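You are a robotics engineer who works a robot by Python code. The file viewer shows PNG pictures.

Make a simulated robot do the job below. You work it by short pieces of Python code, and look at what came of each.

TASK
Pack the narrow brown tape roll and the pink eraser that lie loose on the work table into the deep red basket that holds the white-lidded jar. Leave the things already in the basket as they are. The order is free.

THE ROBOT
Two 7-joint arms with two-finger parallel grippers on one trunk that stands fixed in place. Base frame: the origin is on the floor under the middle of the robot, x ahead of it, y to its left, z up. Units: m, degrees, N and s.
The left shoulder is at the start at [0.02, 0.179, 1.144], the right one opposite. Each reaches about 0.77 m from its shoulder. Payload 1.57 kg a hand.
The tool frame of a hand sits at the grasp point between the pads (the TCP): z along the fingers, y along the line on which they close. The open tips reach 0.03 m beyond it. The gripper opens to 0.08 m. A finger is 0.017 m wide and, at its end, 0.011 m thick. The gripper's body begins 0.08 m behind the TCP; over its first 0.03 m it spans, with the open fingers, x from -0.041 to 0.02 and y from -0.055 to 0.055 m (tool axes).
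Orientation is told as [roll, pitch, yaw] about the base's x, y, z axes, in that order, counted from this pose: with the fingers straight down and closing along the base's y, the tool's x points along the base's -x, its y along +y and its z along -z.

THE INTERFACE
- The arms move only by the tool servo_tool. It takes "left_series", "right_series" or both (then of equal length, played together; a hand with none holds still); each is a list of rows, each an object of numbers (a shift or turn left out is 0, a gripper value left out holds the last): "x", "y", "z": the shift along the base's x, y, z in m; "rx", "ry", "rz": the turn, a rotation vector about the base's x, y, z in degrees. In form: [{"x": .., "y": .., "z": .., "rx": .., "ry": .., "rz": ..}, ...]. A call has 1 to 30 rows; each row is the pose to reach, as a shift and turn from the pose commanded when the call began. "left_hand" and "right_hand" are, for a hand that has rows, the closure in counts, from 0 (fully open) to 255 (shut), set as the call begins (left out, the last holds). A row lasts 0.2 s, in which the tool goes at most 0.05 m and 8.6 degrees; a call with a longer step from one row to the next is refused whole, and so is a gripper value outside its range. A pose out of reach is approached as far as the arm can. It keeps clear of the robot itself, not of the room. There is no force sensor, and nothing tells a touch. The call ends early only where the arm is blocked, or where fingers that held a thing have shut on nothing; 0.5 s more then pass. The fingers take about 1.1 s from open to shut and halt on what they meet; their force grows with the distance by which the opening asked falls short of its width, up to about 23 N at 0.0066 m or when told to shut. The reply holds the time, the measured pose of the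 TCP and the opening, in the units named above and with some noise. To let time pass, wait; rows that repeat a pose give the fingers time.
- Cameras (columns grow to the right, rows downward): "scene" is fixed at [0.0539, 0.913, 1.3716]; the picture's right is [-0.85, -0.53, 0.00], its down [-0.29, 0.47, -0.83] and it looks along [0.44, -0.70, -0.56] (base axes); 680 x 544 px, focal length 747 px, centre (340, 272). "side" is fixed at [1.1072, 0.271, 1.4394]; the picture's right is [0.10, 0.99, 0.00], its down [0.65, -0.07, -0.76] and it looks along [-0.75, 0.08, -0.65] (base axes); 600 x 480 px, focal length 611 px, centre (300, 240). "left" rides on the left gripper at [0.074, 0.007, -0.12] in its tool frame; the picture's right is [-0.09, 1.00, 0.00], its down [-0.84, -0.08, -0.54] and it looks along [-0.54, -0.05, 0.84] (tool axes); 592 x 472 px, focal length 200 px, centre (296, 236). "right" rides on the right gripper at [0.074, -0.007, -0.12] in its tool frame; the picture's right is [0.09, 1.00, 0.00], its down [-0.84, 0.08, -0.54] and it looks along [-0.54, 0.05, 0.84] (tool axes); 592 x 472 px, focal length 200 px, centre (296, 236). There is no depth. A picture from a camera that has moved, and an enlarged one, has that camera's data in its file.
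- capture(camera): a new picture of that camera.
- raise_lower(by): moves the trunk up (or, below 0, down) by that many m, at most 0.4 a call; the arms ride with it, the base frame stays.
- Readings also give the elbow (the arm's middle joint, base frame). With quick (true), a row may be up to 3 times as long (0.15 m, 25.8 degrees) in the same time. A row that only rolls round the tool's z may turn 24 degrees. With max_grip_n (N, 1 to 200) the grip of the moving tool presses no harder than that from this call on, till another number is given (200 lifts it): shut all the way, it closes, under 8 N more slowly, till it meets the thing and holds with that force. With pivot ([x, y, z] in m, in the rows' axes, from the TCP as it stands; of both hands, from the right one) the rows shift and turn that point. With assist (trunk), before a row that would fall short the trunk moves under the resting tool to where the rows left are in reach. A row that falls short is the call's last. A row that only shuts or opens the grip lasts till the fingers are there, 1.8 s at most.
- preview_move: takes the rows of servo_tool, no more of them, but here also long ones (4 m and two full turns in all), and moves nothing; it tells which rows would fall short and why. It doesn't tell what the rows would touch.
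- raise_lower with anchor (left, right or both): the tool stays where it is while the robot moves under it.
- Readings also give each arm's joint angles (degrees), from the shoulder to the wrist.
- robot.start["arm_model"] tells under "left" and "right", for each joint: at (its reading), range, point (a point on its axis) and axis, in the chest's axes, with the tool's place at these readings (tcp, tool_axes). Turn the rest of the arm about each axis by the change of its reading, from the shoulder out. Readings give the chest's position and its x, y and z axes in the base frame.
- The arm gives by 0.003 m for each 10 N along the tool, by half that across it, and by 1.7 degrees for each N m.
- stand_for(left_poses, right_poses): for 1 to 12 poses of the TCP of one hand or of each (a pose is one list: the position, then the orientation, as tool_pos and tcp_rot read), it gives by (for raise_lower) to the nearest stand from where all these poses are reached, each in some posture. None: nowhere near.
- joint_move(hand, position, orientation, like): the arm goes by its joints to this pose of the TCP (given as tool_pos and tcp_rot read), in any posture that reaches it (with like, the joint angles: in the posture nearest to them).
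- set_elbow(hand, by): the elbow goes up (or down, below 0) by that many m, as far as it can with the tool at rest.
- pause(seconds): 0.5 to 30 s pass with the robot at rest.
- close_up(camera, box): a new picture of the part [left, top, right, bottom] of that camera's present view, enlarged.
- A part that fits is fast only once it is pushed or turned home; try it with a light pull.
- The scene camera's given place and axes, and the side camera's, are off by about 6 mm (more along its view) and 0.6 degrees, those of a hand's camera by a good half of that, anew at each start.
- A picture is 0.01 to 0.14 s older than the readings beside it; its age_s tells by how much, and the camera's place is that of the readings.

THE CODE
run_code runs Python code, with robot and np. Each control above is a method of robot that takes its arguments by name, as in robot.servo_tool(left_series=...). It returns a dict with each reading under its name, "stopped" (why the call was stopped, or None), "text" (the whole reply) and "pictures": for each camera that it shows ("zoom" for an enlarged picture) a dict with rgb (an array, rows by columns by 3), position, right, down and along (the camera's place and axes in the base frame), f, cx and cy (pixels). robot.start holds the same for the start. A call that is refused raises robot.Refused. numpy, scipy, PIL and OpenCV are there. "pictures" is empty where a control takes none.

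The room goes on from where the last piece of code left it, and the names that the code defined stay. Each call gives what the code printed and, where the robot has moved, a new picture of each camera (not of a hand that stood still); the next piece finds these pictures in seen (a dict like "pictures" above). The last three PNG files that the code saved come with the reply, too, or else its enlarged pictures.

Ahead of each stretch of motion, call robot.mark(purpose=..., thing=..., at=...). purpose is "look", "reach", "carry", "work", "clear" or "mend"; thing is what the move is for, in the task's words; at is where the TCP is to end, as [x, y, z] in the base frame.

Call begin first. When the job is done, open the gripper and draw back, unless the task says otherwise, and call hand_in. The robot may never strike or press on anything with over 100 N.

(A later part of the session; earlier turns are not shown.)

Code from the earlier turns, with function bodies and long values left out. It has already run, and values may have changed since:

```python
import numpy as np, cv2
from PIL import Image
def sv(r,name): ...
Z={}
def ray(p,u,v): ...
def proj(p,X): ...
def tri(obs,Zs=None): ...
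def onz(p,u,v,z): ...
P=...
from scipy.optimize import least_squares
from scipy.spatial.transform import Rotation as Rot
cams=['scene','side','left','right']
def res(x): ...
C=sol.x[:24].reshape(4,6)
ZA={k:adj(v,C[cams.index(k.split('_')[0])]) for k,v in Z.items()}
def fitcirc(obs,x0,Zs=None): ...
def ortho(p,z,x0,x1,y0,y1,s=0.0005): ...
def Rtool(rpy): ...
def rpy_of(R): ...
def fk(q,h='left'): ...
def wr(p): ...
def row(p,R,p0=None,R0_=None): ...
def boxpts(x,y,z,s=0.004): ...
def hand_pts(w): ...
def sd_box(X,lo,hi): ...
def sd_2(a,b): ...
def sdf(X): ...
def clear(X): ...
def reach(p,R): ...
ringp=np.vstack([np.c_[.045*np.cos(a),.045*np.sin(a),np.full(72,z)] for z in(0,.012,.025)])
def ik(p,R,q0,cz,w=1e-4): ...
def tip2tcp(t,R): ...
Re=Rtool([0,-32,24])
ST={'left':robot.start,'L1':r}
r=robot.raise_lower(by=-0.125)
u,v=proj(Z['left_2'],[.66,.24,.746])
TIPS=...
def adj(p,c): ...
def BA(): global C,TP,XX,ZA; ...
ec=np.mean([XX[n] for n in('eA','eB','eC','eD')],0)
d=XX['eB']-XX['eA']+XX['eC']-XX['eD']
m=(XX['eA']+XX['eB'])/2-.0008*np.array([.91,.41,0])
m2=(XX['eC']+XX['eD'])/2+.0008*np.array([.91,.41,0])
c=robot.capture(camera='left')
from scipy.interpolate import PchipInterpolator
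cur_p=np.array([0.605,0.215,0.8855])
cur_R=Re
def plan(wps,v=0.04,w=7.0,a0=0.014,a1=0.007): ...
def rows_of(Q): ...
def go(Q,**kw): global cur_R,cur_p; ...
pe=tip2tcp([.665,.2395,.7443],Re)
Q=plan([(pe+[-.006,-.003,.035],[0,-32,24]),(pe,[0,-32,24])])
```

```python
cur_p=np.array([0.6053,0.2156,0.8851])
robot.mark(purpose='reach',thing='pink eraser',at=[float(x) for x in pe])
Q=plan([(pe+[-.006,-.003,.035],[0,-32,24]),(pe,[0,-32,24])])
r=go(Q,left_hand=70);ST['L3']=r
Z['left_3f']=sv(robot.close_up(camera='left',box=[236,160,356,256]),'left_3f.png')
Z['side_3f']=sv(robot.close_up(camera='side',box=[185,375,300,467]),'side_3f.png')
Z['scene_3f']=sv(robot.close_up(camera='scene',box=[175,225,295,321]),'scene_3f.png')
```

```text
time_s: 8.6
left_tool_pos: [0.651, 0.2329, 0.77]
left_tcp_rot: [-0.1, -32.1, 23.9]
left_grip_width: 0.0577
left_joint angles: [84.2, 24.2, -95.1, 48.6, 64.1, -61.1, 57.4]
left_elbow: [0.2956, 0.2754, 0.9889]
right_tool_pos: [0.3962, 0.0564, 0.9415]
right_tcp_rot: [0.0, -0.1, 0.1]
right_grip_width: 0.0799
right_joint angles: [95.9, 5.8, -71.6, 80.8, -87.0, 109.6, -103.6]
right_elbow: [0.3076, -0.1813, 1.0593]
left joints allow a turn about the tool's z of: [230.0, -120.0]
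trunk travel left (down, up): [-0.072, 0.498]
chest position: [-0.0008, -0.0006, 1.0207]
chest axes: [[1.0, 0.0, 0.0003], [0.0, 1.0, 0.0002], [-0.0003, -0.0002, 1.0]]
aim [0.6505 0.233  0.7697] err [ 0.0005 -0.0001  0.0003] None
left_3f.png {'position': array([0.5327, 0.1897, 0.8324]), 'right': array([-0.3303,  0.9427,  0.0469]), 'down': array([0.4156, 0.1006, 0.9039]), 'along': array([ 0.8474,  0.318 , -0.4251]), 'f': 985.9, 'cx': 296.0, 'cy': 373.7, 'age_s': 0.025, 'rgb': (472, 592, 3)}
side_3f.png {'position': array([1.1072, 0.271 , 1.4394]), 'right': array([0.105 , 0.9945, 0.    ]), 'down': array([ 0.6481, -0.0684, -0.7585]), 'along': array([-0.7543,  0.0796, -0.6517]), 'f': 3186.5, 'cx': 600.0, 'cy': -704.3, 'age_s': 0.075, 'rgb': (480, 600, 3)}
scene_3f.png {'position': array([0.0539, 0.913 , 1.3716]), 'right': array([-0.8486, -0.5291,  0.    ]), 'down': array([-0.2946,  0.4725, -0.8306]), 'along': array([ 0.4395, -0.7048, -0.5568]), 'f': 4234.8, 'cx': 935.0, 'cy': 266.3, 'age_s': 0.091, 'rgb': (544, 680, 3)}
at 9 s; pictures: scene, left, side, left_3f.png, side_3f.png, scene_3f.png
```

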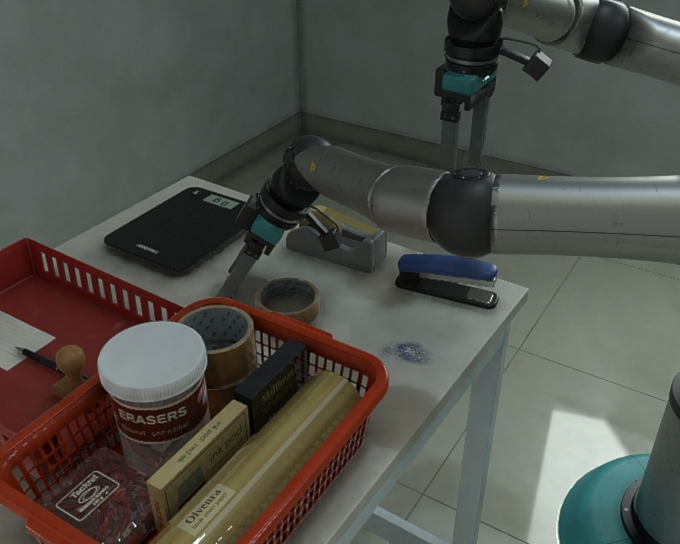

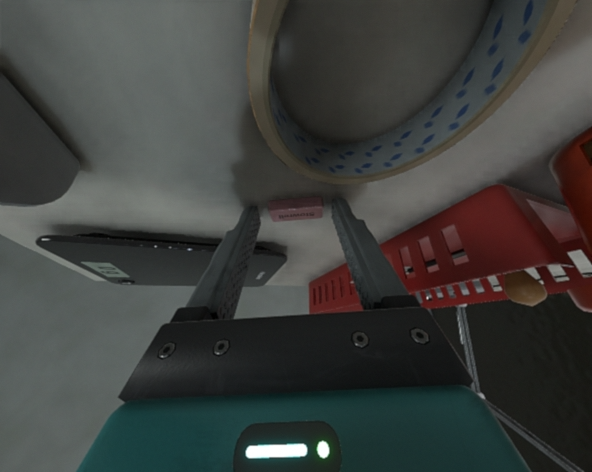

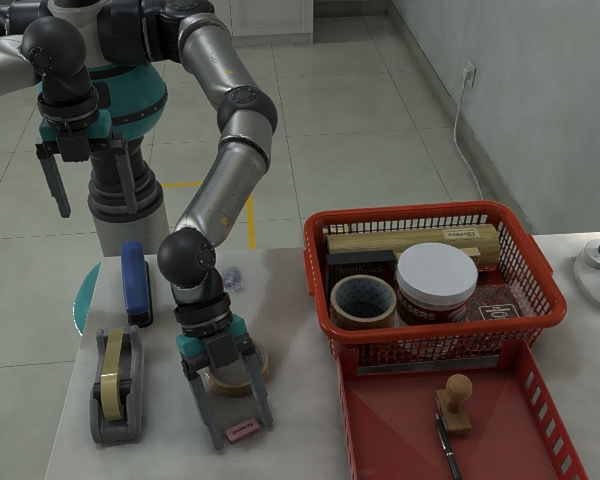

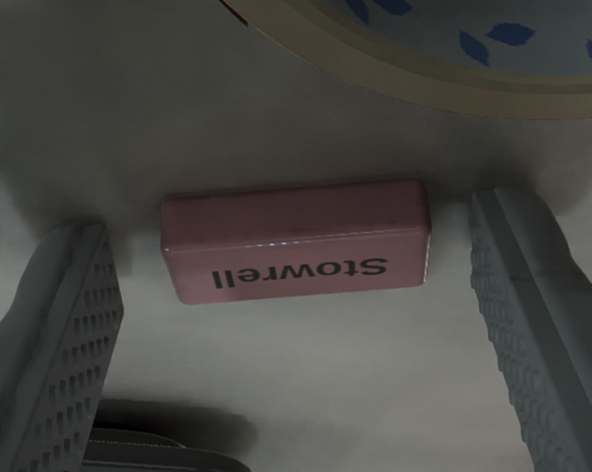

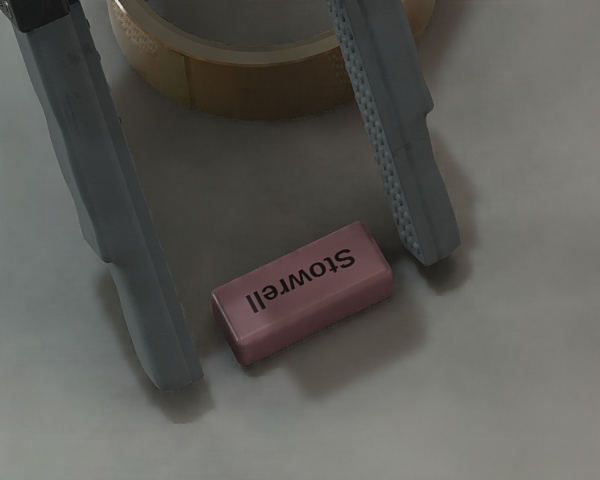

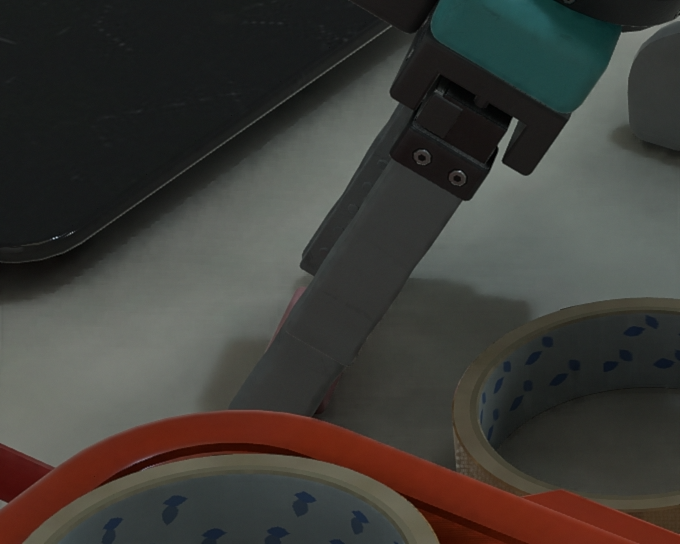

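```python
r=robot.servo_tool(left_series=[{}],left_hand=255,max_grip_n=12);print(r['left_grip_width'],r['left_tool_pos'],r['stopped'])
Z['left_4f']=sv(robot.close_up(camera='left',box=[236,160,356,256]),'left_4f.png')
OFF=np.array([.002,-.004,.001])
def T(t,o): return (tip2tcp(t,Rtool(o)),o)
oe=[-3,-33,22]
Q=plan([T([.635,.25,.83],[0,-32,24]),T([.57,.35,.915],[-1,-32,24]),T([.495,.55,.92],[-2,-33,23]),T([.483,.612,.885],oe),T([.49,.613,.84],oe)])
F,B=hand_pts(0.041);E=boxpts((-.012,.014),(-.02,.02),(.02,.037))
for q in Q:
    R=Rtool(q[3:]);print(q,round(reach(q[:3],R),3),clear(np.vstack([F,B,E])@R.T+q[:3]))
pf,_=T([.511,.613,.779],oe);R=Rtool(oe);print(reach(pf,R),clear(np.vstack(hand_pts(.05))@R.T+pf))
print(robot.preview_move(left_series=rows_of(Q)+[row(pf,R)])['text'])
```

```text
0.0414 [0.6514, 0.233, 0.7699] None
left_4f.png {'position': array([0.5332, 0.1875, 0.8301]), 'right': array([-0.3307,  0.9424,  0.0502]), 'down': array([0.4132, 0.0967, 0.9054]), 'along': array([ 0.8485,  0.3201, -0.4215]), 'f': 985.9, 'cx': 296.0, 'cy': 373.7, 'age_s': 0.037, 'rgb': (472, 592, 3)}
[  0.6484   0.2331   0.7776   0.     -32.      24.    ] 0.527 {'jar': 193.8, 'ink': 250.5, 'paper': 182.0, 'wall': 86.1}
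[  0.6424   0.2342   0.7982   0.     -32.      24.    ] 0.521 {'jar': 192.3, 'ink': 250.4, 'paper': 184.5, 'wall': 89.5}
[  0.6314   0.2383   0.8307   0.     -32.      24.    ] 0.51 {'jar': 189.3, 'ink': 248.7, 'paper': 189.6, 'wall': 91.5}
[  0.6154   0.247    0.8652  -0.0165 -32.      24.    ] 0.494 {'jar': 187.1, 'ink': 246.4, 'paper': 193.9, 'wall': 80.2}
[  0.5988   0.2666   0.8945  -0.2144 -32.      24.    ] 0.479 {'jar': 166.8, 'ink': 234.0, 'paper': 189.0, 'wall': 63.8}
[  0.5825   0.2928   0.9184  -0.508  -32.      24.    ] 0.465 {'jar': 138.5, 'ink': 210.5, 'paper': 183.1, 'wall': 60.0}
[  0.5658   0.3235   0.9357  -0.8268 -32.      24.    ] 0.454 {'jar': 108.7, 'ink': 185.3, 'paper': 175.3, 'wall': 63.8}
[  0.5484   0.3579   0.9412  -1.0898 -32.0181  23.9914] 0.447 {'jar': 76.1, 'ink': 156.1, 'paper': 161.5, 'wall': 69.3}
[  0.5322   0.3934   0.9426  -1.2634 -32.176   23.909 ] 0.443 {'jar': 47.4, 'ink': 129.3, 'paper': 150.0, 'wall': 72.5}
[  0.5172   0.4295   0.9437  -1.4027 -32.4154  23.7623] 0.445 {'jar': 29.4, 'ink': 108.9, 'paper': 139.8, 'wall': 86.2}
[  0.5035   0.4661   0.9445  -1.5437 -32.6715  23.5652] 0.451 {'jar': 29.3, 'ink': 97.1, 'paper': 130.9, 'wall': 94.6}
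[  0.4911   0.5032   0.9449  -1.7184 -32.889   23.3225] 0.462 {'jar': 29.8, 'ink': 91.5, 'paper': 123.3, 'wall': 102.2}
[  0.4805   0.5408   0.9451  -1.9684 -32.9988  23.032 ] 0.479 {'jar': 30.3, 'ink': 87.5, 'paper': 117.1, 'wall': 108.6}
[  0.4729   0.5763   0.9372  -2.441  -33.      22.559 ] 0.499 {'jar': 24.0, 'ink': 77.5, 'paper': 106.3, 'wall': 99.4}
[  0.4682   0.6019   0.9206  -2.9029 -33.      22.0971] 0.516 {'jar': 23.7, 'ink': 61.7, 'paper': 90.4, 'wall': 70.1}
[  0.4682   0.6079   0.8978  -3.     -33.      22.    ] 0.521 {'jar': 22.1, 'ink': 42.9, 'paper': 73.6, 'wall': 49.0}
[  0.471    0.6082   0.8803  -3.     -33.      22.    ] 0.523 {'jar': 21.3, 'ink': 32.7, 'paper': 64.6, 'wall': 38.7}
[  0.4733   0.6083   0.8695  -3.     -33.      22.    ] 0.525 {'jar': 19.3, 'ink': 28.6, 'paper': 60.5, 'wall': 33.2}
[  0.4743   0.6083   0.8651  -3.     -33.      22.    ] 0.525 {'jar': 18.9, 'ink': 27.1, 'paper': 59.0, 'wall': 31.6}
0.5392838514026741 {'jar': 4.0, 'ink': 19.0, 'paper': 22.7, 'wall': 16.2}
every row is in reach
at 10 s; pictures: scene, left, side, left_4f.png
```

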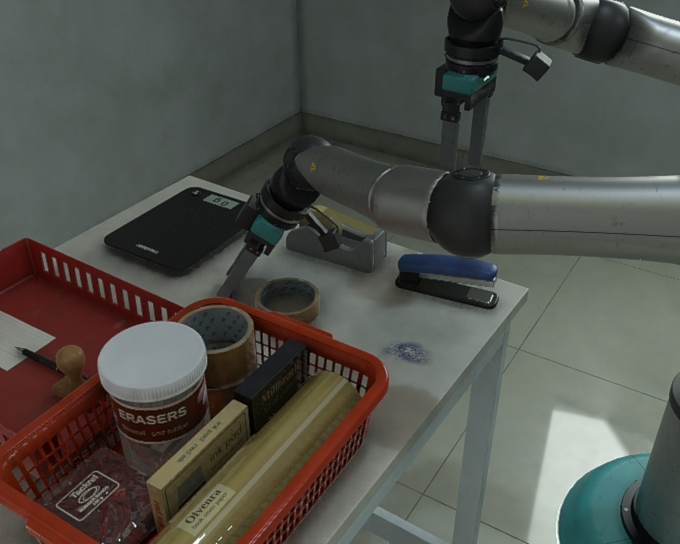

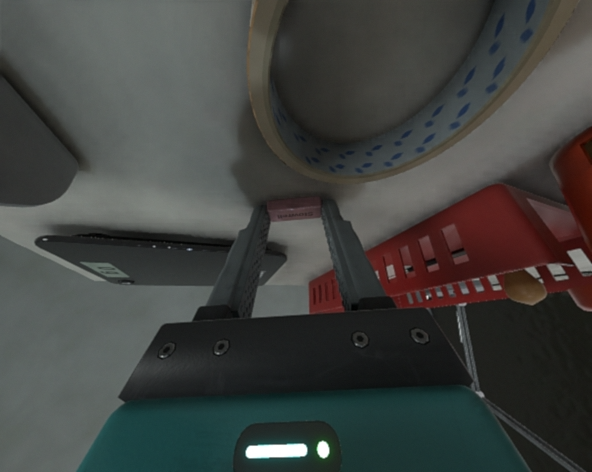

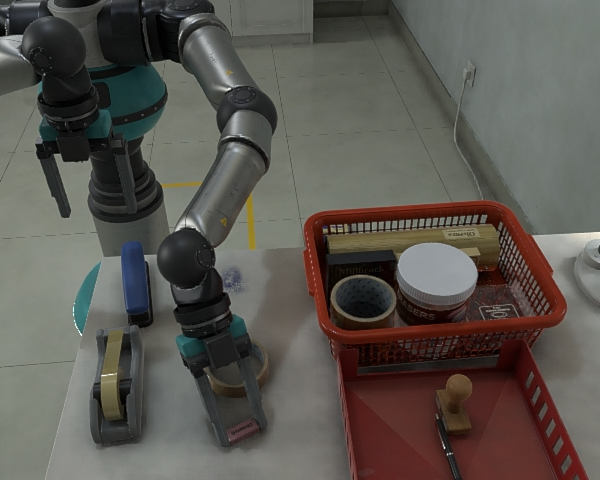

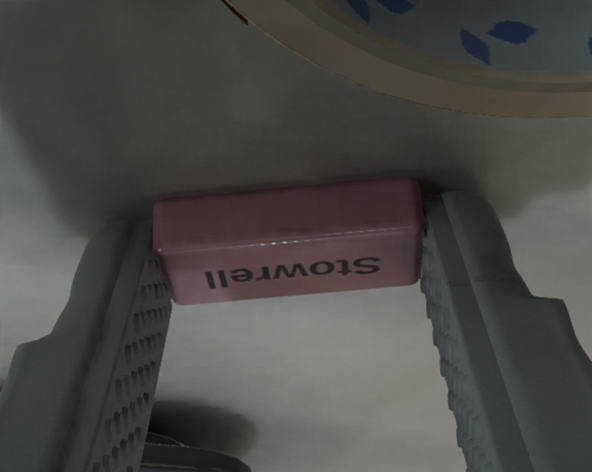

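```python
H=np.vstack(hand_pts(.05))
for yaw in(0,5,10,15,20):
  for roll in(-4,0,4):
    for lean in(33,36):
        o=[roll,-lean,yaw];pf,_=T([.512,.614,.779],o);R=Rtool(o);print(o,round(reach(pf,R),3),clear(H@R.T+pf))
```

```text
[-4, -33, 0] 0.579 {'jar': 11.5, 'ink': 18.6, 'paper': 24.1, 'wall': 13.4}
[-4, -36, 0] 0.572 {'jar': 11.6, 'ink': 14.8, 'paper': 18.3, 'wall': 13.2}
[0, -33, 0] 0.565 {'jar': 11.3, 'ink': 18.6, 'paper': 26.6, 'wall': 14.0}
[0, -36, 0] 0.559 {'jar': 11.3, 'ink': 14.8, 'paper': 20.8, 'wall': 14.0}
[4, -33, 0] 0.553 {'jar': 9.4, 'ink': 18.6, 'paper': 25.1, 'wall': 14.5}
[4, -36, 0] 0.546 {'jar': 9.9, 'ink': 14.8, 'paper': 19.3, 'wall': 14.5}
[-4, -33, 5] 0.569 {'jar': 11.9, 'ink': 20.2, 'paper': 25.4, 'wall': 14.3}
[-4, -36, 5] 0.562 {'jar': 11.9, 'ink': 16.4, 'paper': 19.8, 'wall': 13.0}
[0, -33, 5] 0.557 {'jar': 10.1, 'ink': 20.5, 'paper': 25.8, 'wall': 14.8}
[0, -36, 5] 0.55 {'jar': 10.4, 'ink': 16.8, 'paper': 19.8, 'wall': 13.5}
[4, -33, 5] 0.546 {'jar': 6.0, 'ink': 21.0, 'paper': 23.9, 'wall': 15.4}
[4, -36, 5] 0.538 {'jar': 7.3, 'ink': 17.1, 'paper': 17.8, 'wall': 14.2}
[-4, -33, 10] 0.56 {'jar': 11.1, 'ink': 22.1, 'paper': 26.0, 'wall': 14.6}
[-4, -36, 10] 0.552 {'jar': 11.3, 'ink': 18.3, 'paper': 19.9, 'wall': 11.4}
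[0, -33, 10] 0.55 {'jar': 8.8, 'ink': 22.9, 'paper': 24.6, 'wall': 15.2}
[0, -36, 10] 0.541 {'jar': 9.0, 'ink': 19.0, 'paper': 18.2, 'wall': 12.7}
[4, -33, 10] 0.539 {'jar': 2.1, 'ink': 23.6, 'paper': 22.5, 'wall': 15.9}
[4, -36, 10] 0.531 {'jar': 3.0, 'ink': 19.8, 'paper': 16.0, 'wall': 14.2}
[-4, -33, 15] 0.552 {'jar': 10.1, 'ink': 24.3, 'paper': 24.8, 'wall': 14.6}
[-4, -36, 15] 0.544 {'jar': 10.1, 'ink': 20.4, 'paper': 18.3, 'wall': 10.9}
[0, -33, 15] 0.543 {'jar': 4.7, 'ink': 23.5, 'paper': 23.2, 'wall': 15.2}
[0, -36, 15] 0.534 {'jar': 5.4, 'ink': 20.7, 'paper': 16.4, 'wall': 13.0}
[4, -33, 15] 0.534 {'jar': -1.0, 'ink': 20.7, 'paper': 21.0, 'wall': 16.1}
[4, -36, 15] 0.525 {'jar': -0.3, 'ink': 17.4, 'paper': 14.1, 'wall': 15.2}
[-4, -33, 20] 0.545 {'jar': 7.9, 'ink': 22.5, 'paper': 23.4, 'wall': 14.8}
[-4, -36, 20] 0.536 {'jar': 8.4, 'ink': 19.9, 'paper': 16.5, 'wall': 11.6}
[0, -33, 20] 0.537 {'jar': 0.3, 'ink': 19.8, 'paper': 21.8, 'wall': 15.6}
[0, -36, 20] 0.528 {'jar': 0.6, 'ink': 16.5, 'paper': 14.6, 'wall': 14.3}
[4, -33, 20] 0.53 {'jar': -4.3, 'ink': 17.8, 'paper': 19.8, 'wall': 16.6}
[4, -36, 20] 0.521 {'jar': -4.2, 'ink': 14.3, 'paper': 12.4, 'wall': 16.8}
at 10 s; pictures: none, as the robot has not moved
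```

```python
oe=[-3,-35,15];pf,_=T([.512,.616,.779],oe)
Q=plan([T([.635,.25,.83],[0,-32,24]),T([.57,.35,.915],[-1,-32,22]),T([.495,.55,.925],[-2,-33,18]),T([.484,.614,.888],oe),T([.492,.615,.84],oe)])
print(min(min(clear(np.vstack([F,B,E])@Rtool(q[3:]).T+q[:3]).values()) for q in Q))
pv=robot.preview_move(left_series=rows_of(Q)+[row(pf,Rtool(oe))])['text'];print(pv)
if pv.startswith('every'):
    robot.mark(purpose='carry',thing='pink eraser',at=[float(x) for x in pf])
    r=go(Q);ST['L5']=r
    Z['left_5']=robot.capture(camera='left')['pictures']['left']
    Z['left_5f']=sv(robot.close_up(camera='left',box=[170,50,420,250]),'left_5f.png')
    Z['side_5f']=sv(robot.close_up(camera='side',box=[400,190,580,334]),'side_5f.png')
    Z['scene_5f']=sv(robot.close_up(camera='scene',box=[0,340,255,544]),'scene_5f.png')
```

```text
21.6
every row is in reach
time_s: 13.8
left_tool_pos: [0.4756, 0.6118, 0.8637]
left_tcp_rot: [-2.8, -35.1, 14.9]
left_grip_width: 0.0413
left_joint angles: [90.8, 74.8, -87.3, 50.1, 97.7, -58.8, -13.1]
left_elbow: [0.1251, 0.4521, 1.0208]
right_tool_pos: [0.3972, 0.0558, 0.9414]
right_tcp_rot: [0.0, -0.1, 0.1]
right_grip_width: 0.0799
right_joint angles: [95.9, 5.8, -71.6, 80.7, -87.0, 109.7, -103.6]
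right_elbow: [0.3076, -0.1813, 1.0593]
left joints allow a turn about the tool's z of: [160.0, -180.0]
trunk travel left (down, up): [-0.072, 0.498]
chest position: [-0.0002, 0.0003, 1.0197]
chest axes: [[1.0, 0.0, 0.0], [0.0, 1.0, 0.0], [0.0, 0.0, 1.0]]
aim [0.475  0.6121 0.8645] err [ 0.0006 -0.0003 -0.0008] None
left_5f.png {'position': array([0.348 , 0.5897, 0.9176]), 'right': array([-0.1591,  0.9872,  0.0124]), 'down': array([0.3689, 0.0477, 0.9282]), 'along': array([ 0.9157,  0.1522, -0.3718]), 'f': 473.2, 'cx': 298.4, 'cy': 439.0, 'age_s': 0.021, 'rgb': (472, 592, 3)}
side_5f.png {'position': array([1.1072, 0.271 , 1.4394]), 'right': array([0.105 , 0.9945, 0.    ]), 'down': array([ 0.6481, -0.0684, -0.7585]), 'along': array([-0.7543,  0.0796, -0.6517]), 'f': 2035.8, 'cx': -333.3, 'cy': 166.7, 'age_s': 0.105, 'rgb': (480, 600, 3)}
scene_5f.png {'position': array([0.0539, 0.913 , 1.3716]), 'right': array([-0.8486, -0.5291,  0.    ]), 'down': array([-0.2946,  0.4725, -0.8306]), 'along': array([ 0.4395, -0.7048, -0.5568]), 'f': 1992.8, 'cx': 906.7, 'cy': -181.3, 'age_s': 0.054, 'rgb': (544, 680, 3)}
at 14 s; pictures: scene, left, side, left_5f.png, side_5f.png, scene_5f.png
```

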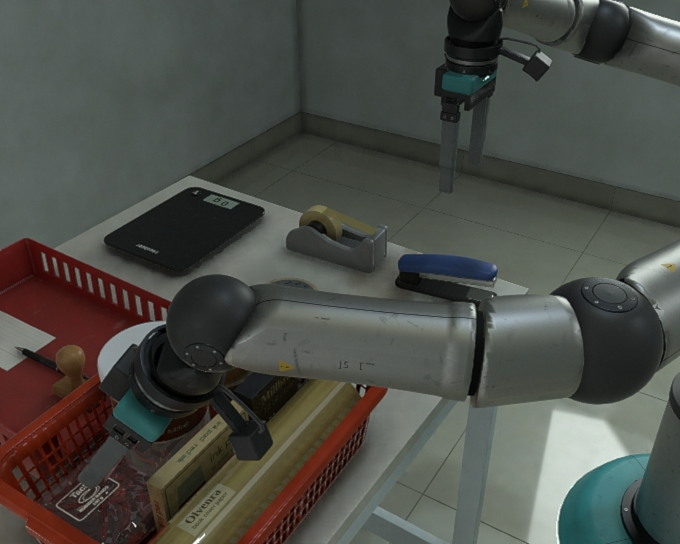

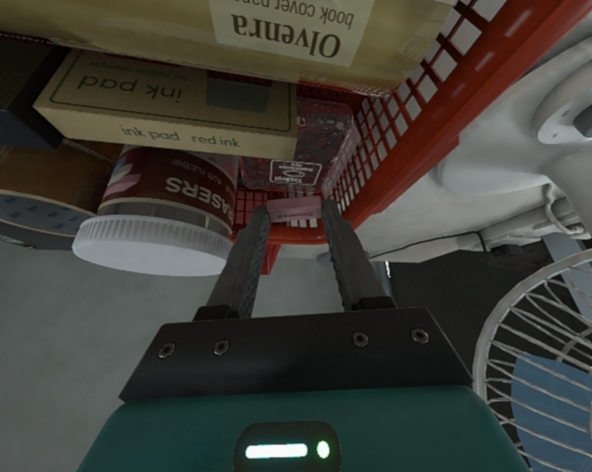

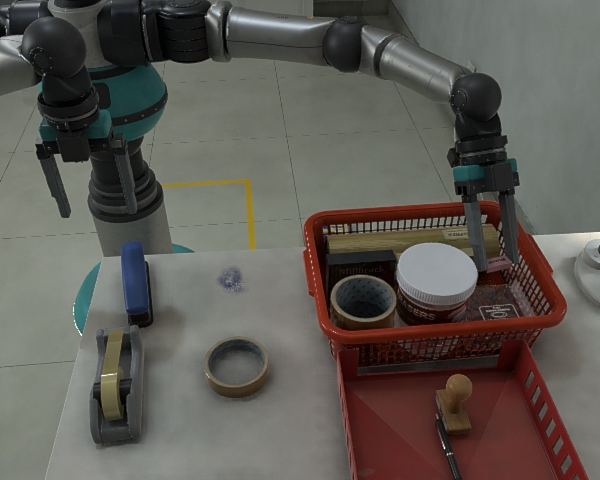

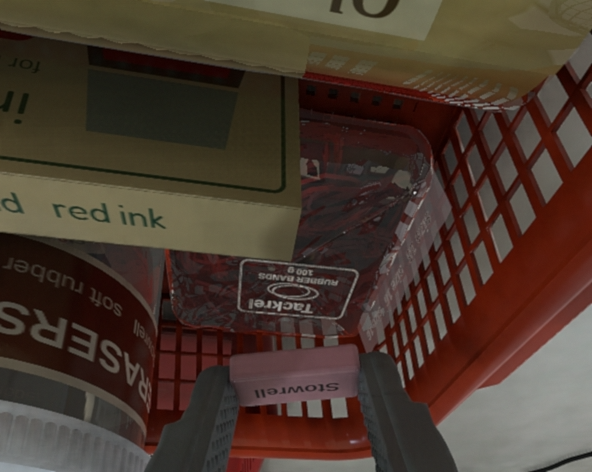

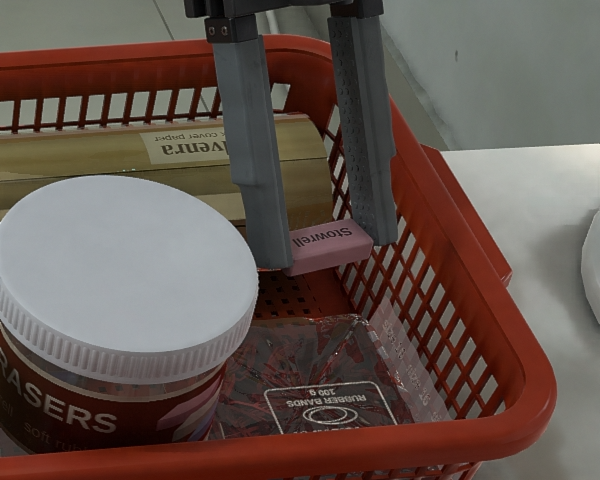

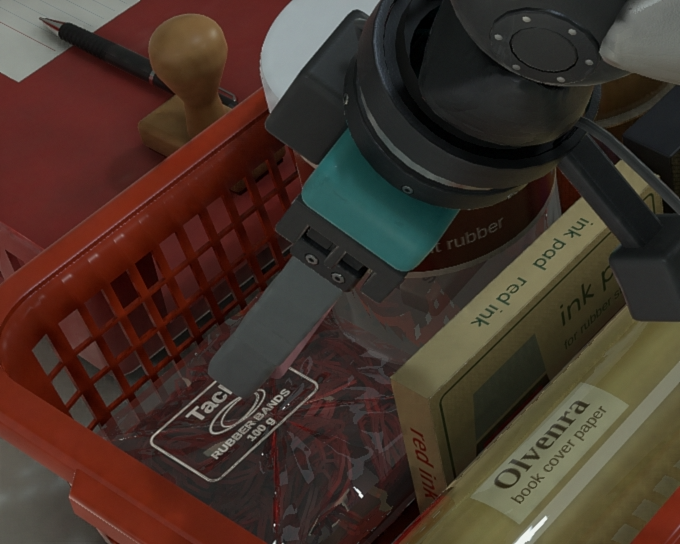

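```python
for n,uv in dict(l3=(241,258),l4=(360,269),l1=(340,321),l2=(238,311),ink1=(292,261),ink2=(301,207)).items():P[n]['left_5f']=uv
P['ol1']={'left_b':(442,170),'side_b':(393,141),'left_5':(351,67),'scene_5f':(470,487)}
P['ol2']={'left_b':(355,177),'side_b':(322,146),'left_5':(216,43),'scene_5f':(584,383)}
P['ol3']={'left_b':(360,144),'side_b':(316,128),'scene_5f':(628,406)}
TIPS+=[('side_5f','L5','left',-1,-1,(291,268)),('side_5f','L5','left',-1,1,(376,246))]
BA()
lid=fitcirc({'side_b':[(300,152),(222,208),(388,208),(305,264)],'side_5f':[(258,275)],'scene_b':[(260,166),(166,235),(351,205),(265,279)],'left_b':[(203,380),(265,444)],'right_b':[(518,318),(395,401)],'left_5':[(72,250)]},[0.52,0.52,0.88,0.05]);print(lid)
for uv in[(165,255),(158,330),(150,410),(147,440)]:
    o,d=ray(ZA['left_5f'],*uv);n=np.array([-d[1],d[0]])/np.hypot(*d[:2]);print('jar r',(o[:2]-lid[0][:2])@n)
def ring_on(im,c,x0,y0,s): cv2.circle(im,(int((c[1]-y0)/s),int((c[0]-x0)/s)),int(.0447/s),(0,255,255),1);return im
Image.fromarray(np.hstack([ring_on(ortho(ZA[k],0.772,0.42,0.60,0.54,0.71,.00033),(.505,.613),.42,.54,.00033) for k in('left_5f','side_5f','scene_c')])).save('o1.png')
```

```text
[[ 0.003   0.0041  0.0149  0.1911 -0.0989  0.1594]
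 [ 0.0013 -0.0055  0.0018  0.0243 -0.5144  0.1895]
 [ 0.0001  0.0026  0.0008  0.1718  0.127  -0.0024]
 [-0.0013  0.0026  0.0035 -0.2861 -0.4535 -0.0538]] [-0.0004  0.0009 -0.0008] 52.91412356364088 255
eA [0.6619 0.2159 0.7508] [0.0007 0.0004 0.0008]
eB [0.6452 0.2532 0.7508] [0.0007 0.0004 0.0009]
eC [0.6601 0.2596 0.7512] [0.0007 0.0004 0.0008]
eD [0.677  0.2221 0.7508] [0.0007 0.0004 0.0008]
l1 [0.5429 0.6455 0.7742] [0.001  0.0006 0.0012]
l2 [0.5418 0.5939 0.7746] [0.001  0.0006 0.0013]
l3 [0.5076 0.5946 0.7739] [0.0007 0.0005 0.0008]
l4 [0.5082 0.6454 0.7731] [0.0007 0.0005 0.0009]
ink1 [0.4508 0.6062 0.8253] [0.0006 0.0004 0.0008]
ink2 [0.4335 0.6059 0.8248] [0.0006 0.0004 0.0008]
ink3 [0.4502 0.4811 0.8265] [0.0008 0.0009 0.0012]
ink4 [0.4327 0.4804 0.8257] [0.0008 0.0009 0.0012]
mb1 [0.4538 0.3743 0.831 ] [0.001  0.0011 0.0014]
mb2 [0.4314 0.3752 0.8324] [0.0008 0.0007 0.0012]
mb3 [0.454  0.4754 0.8315] [0.0008 0.0007 0.0011]
mb4 [0.4327 0.4755 0.8324] [0.0008 0.0007 0.0011]
tc [0.297  0.0084 0.7393] [0.0016 0.0025 0.003 ]
knob [0.6659 0.5109 0.8053] [0.0008 0.0007 0.001 ]
pen [0.8071 0.4924 0.7501] [0.0023 0.0009 0.0021]
card1 [0.7827 0.4481 0.7441] [0.0022 0.0009 0.0021]
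card2 [0.7826 0.525  0.7442] [0.0021 0.0008 0.002 ]
stain [0.3754 0.2268 0.7418] [0.0028 0.0026 0.0035]
ol1 [0.3995 0.624  0.8191] [0.0009 0.0007 0.0027]
ol2 [0.3997 0.5677 0.8164] [0.0007 0.0007 0.0011]
ol3 [0.379  0.5687 0.8174] [0.0008 0.0006 0.0012]
(array([0.5242, 0.511 , 0.8764, 0.0536]), array([-0.2, -0.7,  1.1, -0.2,  0.2, -0. ,  0.2, -0.2, -0.9,  1.9, -0.8,
       -0. , -0.2, -0.3]))
jar r 0.047751409667112325
jar r 0.048526010715950973
jar r 0.049034456934654594
jar r 0.04920736709650323
at 14 s; pictures: o1.png
```

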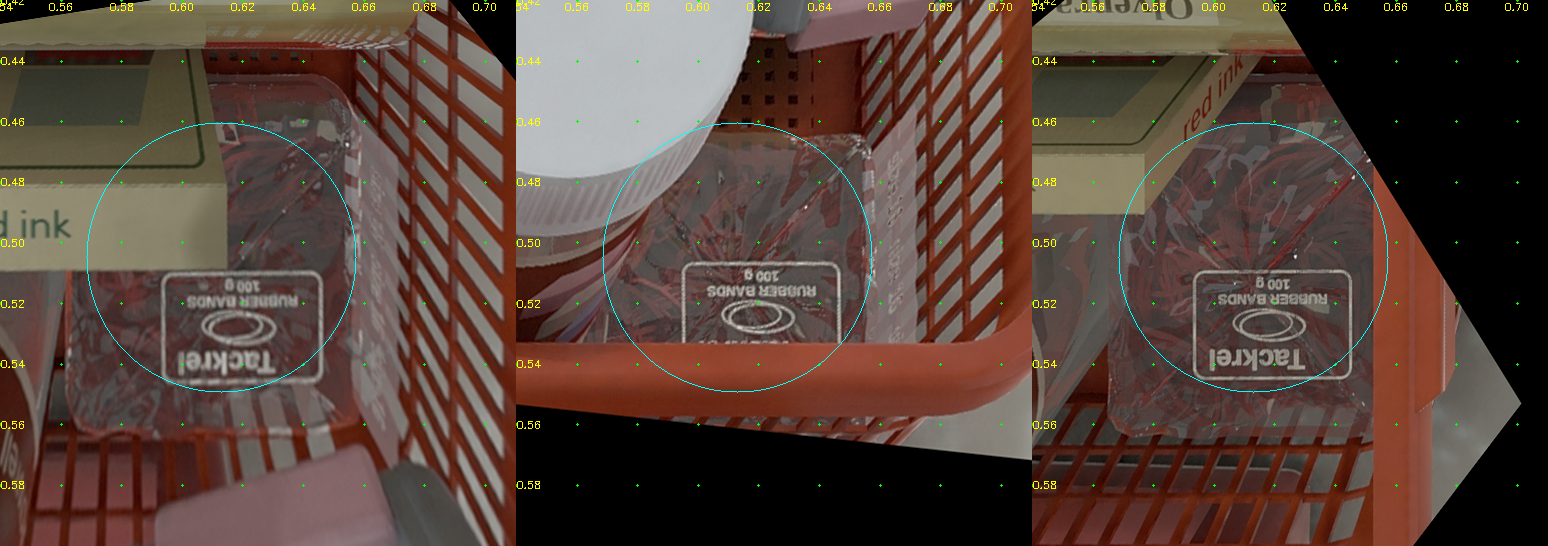

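```python
OFF=np.array([.002,-.005,.002])
pf,_=T([.513,.6135,.7795],oe)
Q=plan([T([.506,.615,.803],oe),(pf,oe)])
for q in Q:print(q,round(reach(q[:3],Rtool(q[3:])),3),clear(H@Rtool(q[3:]).T+q[:3]))
pv=robot.preview_move(left_series=rows_of(Q))['text'];print(pv)
if pv.startswith('every'):
    robot.mark(purpose='carry',thing='pink eraser',at=[float(x) for x in pf])
    r=go(Q);ST['L6']=r
    Z['left_6f']=sv(robot.close_up(camera='left',box=[216,140,376,268]),'left_6f.png')
    Z['side_6f']=sv(robot.close_up(camera='side',box=[420,215,570,335]),'side_6f.png')
    Z['scene_6f']=sv(robot.close_up(camera='scene',box=[0,340,280,544]),'scene_6f.png')
```

```text
[  0.4772   0.6121   0.8594  -3.     -35.      15.    ] 0.533 {'jar': 17.4, 'ink': 38.5, 'paper': 62.2, 'wall': 22.6}
[  0.483    0.6121   0.8446  -3.     -35.      15.    ] 0.537 {'jar': 15.0, 'ink': 34.9, 'paper': 57.9, 'wall': 20.5}
[  0.4891   0.6121   0.8272  -3.     -35.      15.    ] 0.541 {'jar': 13.0, 'ink': 30.0, 'paper': 43.3, 'wall': 17.2}
[  0.4931   0.6115   0.8145  -3.     -35.      15.    ] 0.543 {'jar': 11.4, 'ink': 26.1, 'paper': 30.1, 'wall': 15.3}
[  0.4952   0.6108   0.8068  -3.     -35.      15.    ] 0.544 {'jar': 10.1, 'ink': 23.5, 'paper': 22.1, 'wall': 14.5}
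[  0.496    0.6106   0.804   -3.     -35.      15.    ] 0.544 {'jar': 9.7, 'ink': 22.5, 'paper': 19.2, 'wall': 14.2}
every row is in reach
time_s: 15.3
left_tool_pos: [0.4966, 0.6116, 0.8035]
left_tcp_rot: [-2.8, -35.1, 15.0]
left_grip_width: 0.0413
left_joint angles: [80.9, 68.0, -85.7, 40.1, 104.2, -51.5, -19.1]
left_elbow: [0.1542, 0.4404, 1.0016]
right_tool_pos: [0.3972, 0.0558, 0.9414]
right_tcp_rot: [0.0, -0.1, 0.1]
right_grip_width: 0.0799
right_joint angles: [95.9, 5.8, -71.6, 80.7, -87.0, 109.7, -103.6]
right_elbow: [0.3076, -0.1813, 1.0593]
left joints allow a turn about the tool's z of: [150.0, -190.0]
trunk travel left (down, up): [-0.072, 0.498]
chest position: [-0.0002, 0.0003, 1.0197]
chest axes: [[1.0, 0.0, 0.0], [0.0, 1.0, 0.0], [0.0, 0.0, 1.0]]
aim [0.496  0.6106 0.804 ] err [ 0.0006  0.001  -0.0005] None
left_6f.png {'position': array([0.3683, 0.59  , 0.86  ]), 'right': array([-0.1596,  0.9871,  0.0123]), 'down': array([0.3691, 0.0482, 0.9281]), 'along': array([ 0.9156,  0.1526, -0.3721]), 'f': 739.4, 'cx': 296.0, 'cy': 354.0, 'age_s': 0.015, 'rgb': (472, 592, 3)}
side_6f.png {'position': array([1.1072, 0.271 , 1.4394]), 'right': array([0.105 , 0.9945, 0.    ]), 'down': array([ 0.6481, -0.0684, -0.7585]), 'along': array([-0.7543,  0.0796, -0.6517]), 'f': 2442.9, 'cx': -480.0, 'cy': 100.0, 'age_s': 0.066, 'rgb': (480, 600, 3)}
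scene_6f.png {'position': array([0.0539, 0.913 , 1.3716]), 'right': array([-0.8486, -0.5291,  0.    ]), 'down': array([-0.2946,  0.4725, -0.8306]), 'along': array([ 0.4395, -0.7048, -0.5568]), 'f': 1814.9, 'cx': 825.7, 'cy': -116.6, 'age_s': 0.081, 'rgb': (544, 680, 3)}
at 15 s; pictures: scene, left, side, left_6f.png, side_6f.png, scene_6f.png
```

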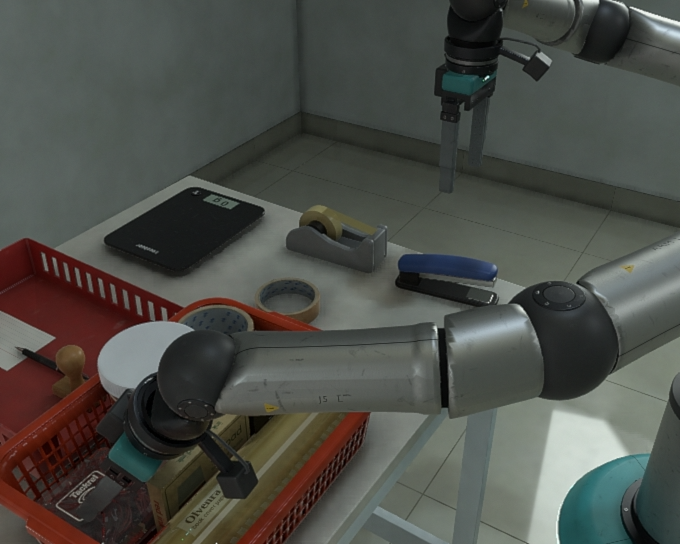

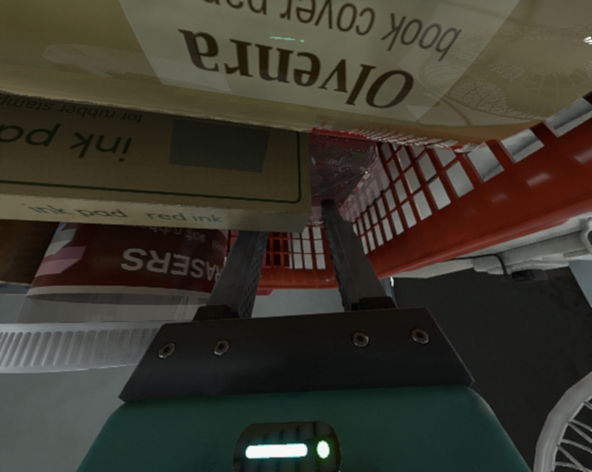

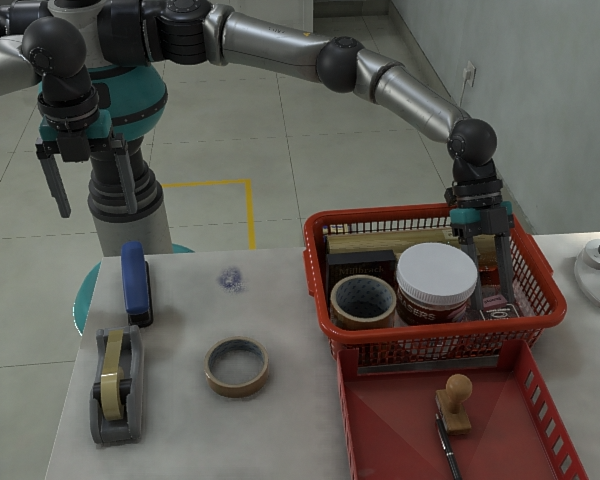

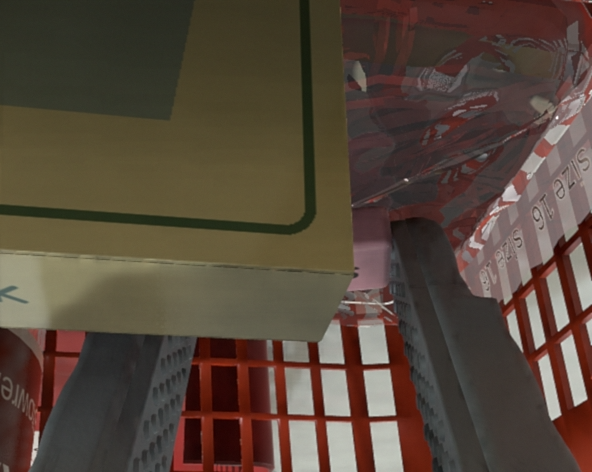

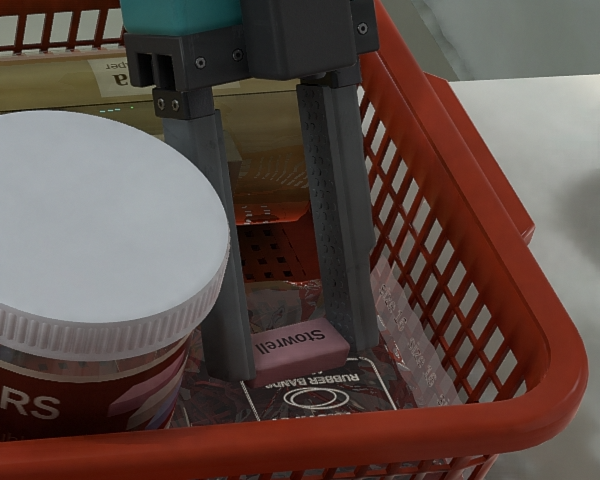

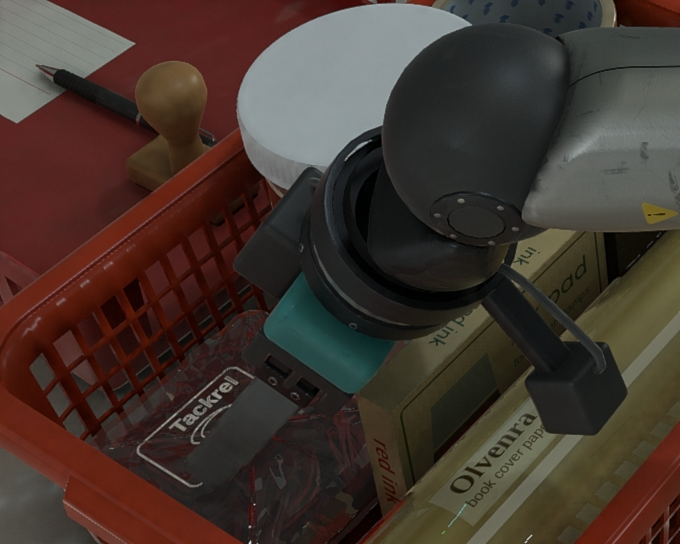

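```python
up,_=T([.482,.603,.91],[-2,-34,17])
robot.mark(purpose='clear',thing='pink eraser',at=[float(x) for x in up])
r=robot.servo_tool(left_series=[{}],left_hand=97);print(r['left_grip_width'])
Q=plan([T([.505,.6145,.805],oe),T([.488,.614,.865],oe),(up,[-2,-34,17])])
print(min(min(clear(H@Rtool(q[3:]).T+q[:3]).values()) for q in Q))
assert r['left_grip_width']>0.046
r=go(Q)
Z['left_7']=r['pictures'].get('left') or robot.capture(camera='left')['pictures']['left']
rc=np.array([.5622,.2329]);LEAN=29
def ring_pose(c,zb,yaw):
    o=[0,-LEAN,yaw];R=Rtool(o);g=np.array([c[0],c[1],zb+.017])+.0415*R[:,1]
    return g-R[:,2]*(0.03-0.0075/np.cos(np.radians(LEAN))),o
pg,og=ring_pose(rc,.739,27)
pre=pg+[-.008,-.004,.035]
Q=plan([T([.485,.53,.925],[-1,-33,19]),T([.505,.36,.905],[0,-30,25]),T([.527,.277,.85],og),(pre,og)])
print(pg,min(min(clear(H@Rtool(q[3:]).T+q[:3]).values()) for q in Q))
pv=robot.preview_move(left_series=rows_of(Q)+[row(pg,Rtool(og))])['text'];print(pv)
if pv.startswith('every') and r['stopped'] is None:
    robot.mark(purpose='reach',thing='narrow brown tape roll',at=[float(x) for x in pg])
    r=go(Q,left_hand=160);ST['L8']=r
    Z['left_8f']=sv(robot.close_up(camera='left',box=[166,80,386,256]),'left_8f.png')
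    Z['side_8c']=sv(robot.close_up(camera='side',box=[440,250,550,338]),'side_8c.png')
    Z['scene_8c']=sv(robot.close_up(camera='scene',box=[20,415,181,544]),'scene_8c.png')
```

```text
0.0495
10.6
time_s: 17.9
left_tool_pos: [0.4659, 0.5994, 0.9355]
left_tcp_rot: [-2.2, -34.0, 17.2]
left_grip_width: 0.0495
left_joint angles: [102.8, 75.5, -86.5, 55.8, 87.7, -71.1, -4.1]
left_elbow: [0.119, 0.4535, 1.043]
right_tool_pos: [0.397, 0.0559, 0.9415]
right_tcp_rot: [0.0, -0.1, 0.1]
right_grip_width: 0.0799
right_joint angles: [95.7, 5.8, -71.3, 80.8, -87.3, 109.9, -103.6]
right_elbow: [0.3098, -0.1836, 1.0561]
left joints allow a turn about the tool's z of: [160.0, -170.0]
trunk travel left (down, up): [-0.072, 0.498]
chest position: [-0.0003, 0.0003, 1.0199]
chest axes: [[1.0, 0.0, 0.0001], [0.0, 1.0, 0.0], [-0.0001, 0.0, 1.0]]
aim [0.4657 0.5991 0.9349] err [0.0002 0.0003 0.0006] None
[0.5341 0.2652 0.7747] 32.3
every row is in reach
time_s: 21.2
left_tool_pos: [0.5274, 0.2607, 0.809]
left_tcp_rot: [0.1, -29.3, 26.9]
left_grip_width: 0.0303
left_joint angles: [92.6, 50.0, -98.7, 95.6, 62.4, -75.6, 77.8]
left_elbow: [0.2305, 0.3847, 1.0277]
right_tool_pos: [0.3972, 0.0558, 0.9414]
right_tcp_rot: [0.0, -0.1, 0.1]
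right_grip_width: 0.0799
right_joint angles: [95.8, 5.7, -71.2, 80.7, -87.2, 110.0, -103.6]
right_elbow: [0.3098, -0.1836, 1.0561]
left joints allow a turn about the tool's z of: [260.0, -100.0]
trunk travel left (down, up): [-0.072, 0.498]
chest position: [0.0011, -0.0014, 1.0187]
chest axes: [[1.0, 0.0, 0.0], [0.0, 1.0, 0.0], [0.0, 0.0, 1.0]]
aim [0.5261 0.2612 0.8097] err [ 0.0013 -0.0005 -0.0007] None
left_8f.png {'position': array([0.4142, 0.2116, 0.878 ]), 'right': array([-0.3803,  0.9237,  0.0466]), 'down': array([0.4532, 0.1421, 0.88  ]), 'along': array([ 0.8062,  0.3557, -0.4727]), 'f': 537.7, 'cx': 349.6, 'cy': 418.4, 'age_s': 0.026, 'rgb': (472, 592, 3)}
side_8c.png {'position': array([1.1072, 0.271 , 1.4394]), 'right': array([0.105 , 0.9945, 0.    ]), 'down': array([ 0.6481, -0.0684, -0.7585]), 'along': array([-0.7543,  0.0796, -0.6517]), 'f': 3331.3, 'cx': -763.6, 'cy': -54.5, 'age_s': 0.076, 'rgb': (480, 600, 3)}
scene_8c.png {'position': array([0.0539, 0.913 , 1.3716]), 'right': array([-0.8486, -0.5291,  0.    ]), 'down': array([-0.2946,  0.4725, -0.8306]), 'along': array([ 0.4395, -0.7048, -0.5568]), 'f': 3151.5, 'cx': 1350.0, 'cy': -603.0, 'age_s': 0.092, 'rgb': (544, 680, 3)}
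at 21 s; pictures: scene, left, side, left_8f.png, side_8c.png, scene_8c.png
```

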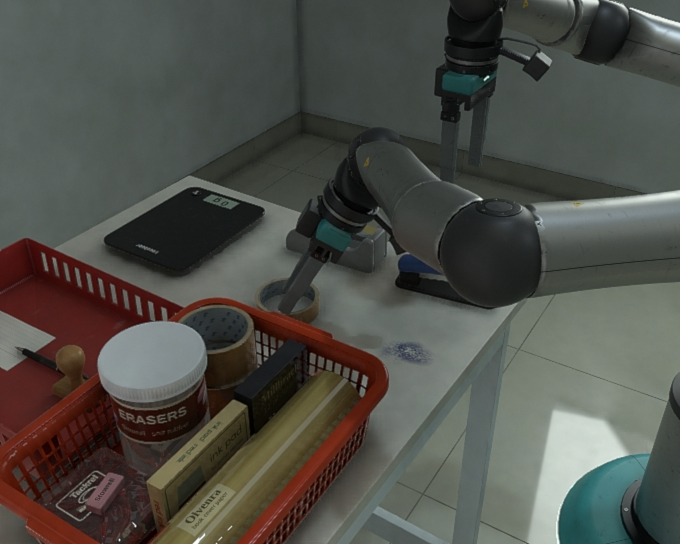

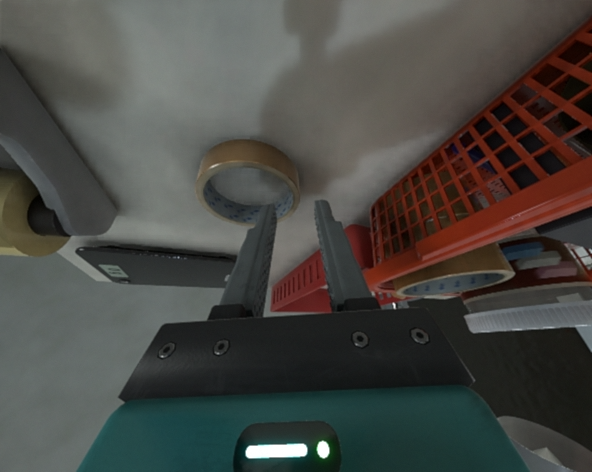

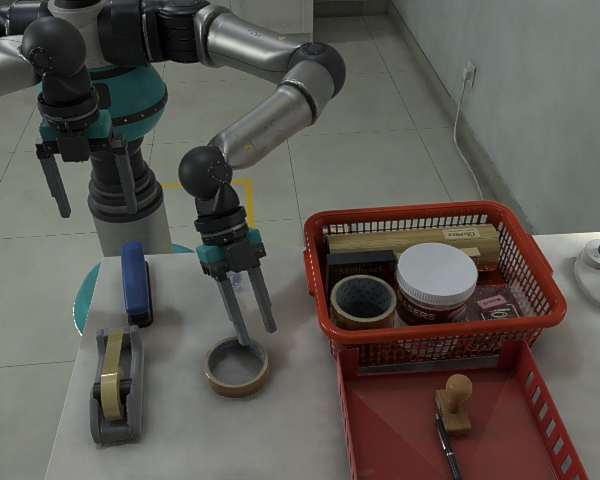

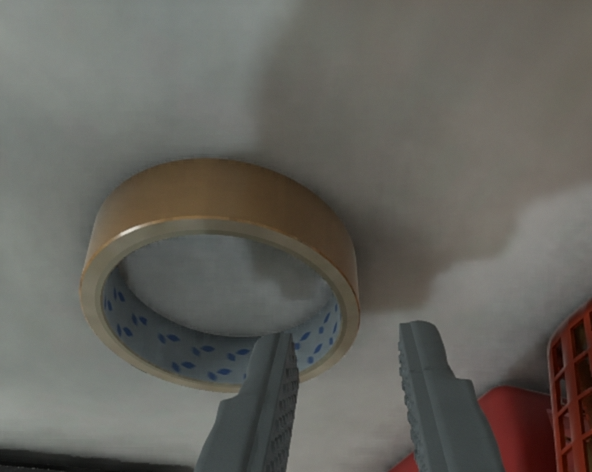

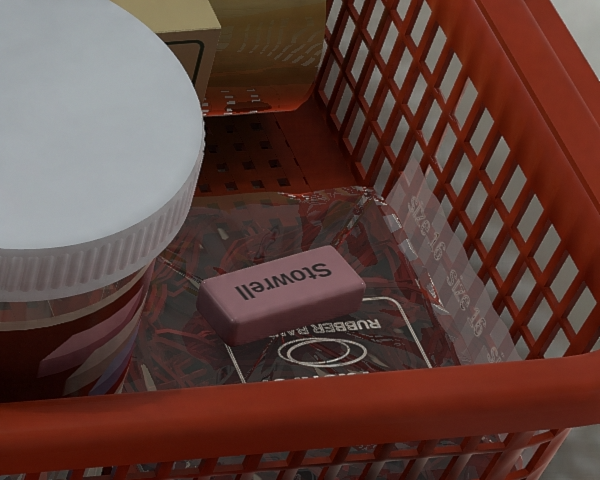

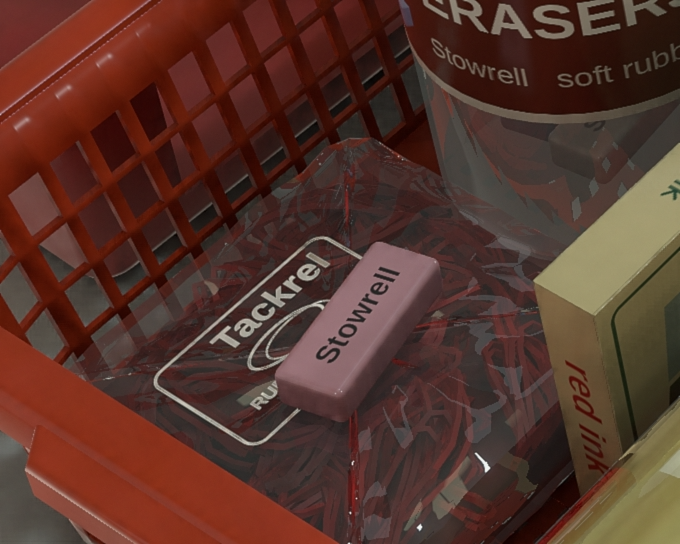

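```python
def upd():
    for k,v in Z.items(): ZA[k]=adj(v,C[cams.index(k.split('_')[0])])
upd()
EC=[tri({'side_8c':a,'scene_8c':b},ZA) for a,b in[((199,281),(440,259)),((332,244),(342,396)),((366,286),(274,375)),((230,325),(374,239))]]
for e in EC:print(e)
ec2=np.mean([e[0] for e in EC],0);print(ec2)
print('tape',*fitcirc({'left_8f':[(80,290),(200,217),(359,312),(200,388),(120,235),(310,246),(120,353)],'side_t':[(270,42),(149,140),(388,132),(265,232),(212,222)],'scene_t':[(430,170),(261,275),(601,262),(440,367)],'left_2e':[(420,89)],'left_1e':[(410,53)]},[0.55,0.23,0.755,0.043]))
for z in(.737,.739,.741):print(z,np.linalg.norm(onz(ZA['left_8f'],205,158,z)[:2]-rc))
Rz=Rot.from_euler('z',15,degrees=True).as_matrix()
def er(X): return round(float(sd_box((X-[ec2[0],ec2[1],0])@Rz,(-.0088,-.0208,.77),(.0088,.0208,ec2[2])).min())*1000,1)
for c in[(.507,.611),(.505,.613),(.503,.613)]:
  print(c,clear(ringp+[*c,.774]),clear(ringp+[*c,.855]),er(ringp*[.866,.866,1]+[*c,.774]))
  for yaw in(44,48,52,56):
    p,o=ring_pose(c,.7735,yaw);R=Rtool(o);X=np.vstack(hand_pts(.015))@R.T+p
    print('  ',yaw,round(reach(p,R),3),clear(X),er(X),er(hand_pts(.007)[0]@R.T+p))
```

```text
(array([0.5054, 0.5898, 0.7832]), [0.1, 0.1])
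(array([0.4956, 0.63  , 0.7831]), [0.4, 0.4])
(array([0.5124, 0.6338, 0.7835]), [0.1, 0.1])
(array([0.5226, 0.5932, 0.7834]), [0.7, 0.7])
[0.509  0.6117 0.7833]
tape [0.562  0.2334 0.7644 0.0443] [-0.5 -0.4  0.8 -0.3 -0.6  0.4 -1.6 -0.4  0.7  0.3  0.9  0.   1.5 -0.3
  0.8 -0.7 -0.6  0. ]
0.737 0.04140757254859499
0.739 0.04284958729227399
0.741 0.04429576843598399
(0.507, 0.611) {'jar': 2.6, 'ink': 11.7, 'paper': 34.3, 'wall': 7.8} {'jar': 2.6, 'ink': 32.2, 'paper': 65.1, 'wall': 28.3} 15.3
   44 0.538 {'jar': 16.6, 'ink': 13.0, 'paper': 26.6, 'wall': 3.4} 1.1 4.6
   48 0.536 {'jar': 12.4, 'ink': 11.8, 'paper': 24.5, 'wall': 5.9} 1.0 4.8
   52 0.534 {'jar': 7.8, 'ink': 10.5, 'paper': 22.8, 'wall': 8.6} 2.1 5.5
   56 0.532 {'jar': 3.0, 'ink': 6.8, 'paper': 21.3, 'wall': 11.6} 2.8 6.2
(0.505, 0.613) {'jar': 5.0, 'ink': 9.9, 'paper': 32.3, 'wall': 5.8} {'jar': 5.0, 'ink': 31.6, 'paper': 63.7, 'wall': 27.0} 12.8
   44 0.538 {'jar': 19.4, 'ink': 12.7, 'paper': 24.7, 'wall': 1.4} 3.5 7.4
   48 0.536 {'jar': 15.2, 'ink': 11.0, 'paper': 22.7, 'wall': 3.9} 3.6 7.6
   52 0.533 {'jar': 10.6, 'ink': 9.8, 'paper': 20.9, 'wall': 6.6} 4.3 8.2
   56 0.532 {'jar': 5.8, 'ink': 8.6, 'paper': 19.4, 'wall': 9.6} 5.1 8.9
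(0.503, 0.613) {'jar': 5.4, 'ink': 7.9, 'paper': 30.3, 'wall': 5.8} {'jar': 5.4, 'ink': 31.0, 'paper': 62.3, 'wall': 27.0} 11.4
   44 0.537 {'jar': 20.8, 'ink': 11.7, 'paper': 22.9, 'wall': 1.4} 4.7 8.7
   48 0.534 {'jar': 16.7, 'ink': 9.5, 'paper': 20.8, 'wall': 3.9} 5.3 9.2
   52 0.532 {'jar': 12.2, 'ink': 8.1, 'paper': 19.1, 'wall': 6.6} 6.0 9.9
   56 0.531 {'jar': 7.4, 'ink': 7.9, 'paper': 17.6, 'wall': 9.6} 6.6 10.5
at 21 s; pictures: none, as the robot has not moved
```

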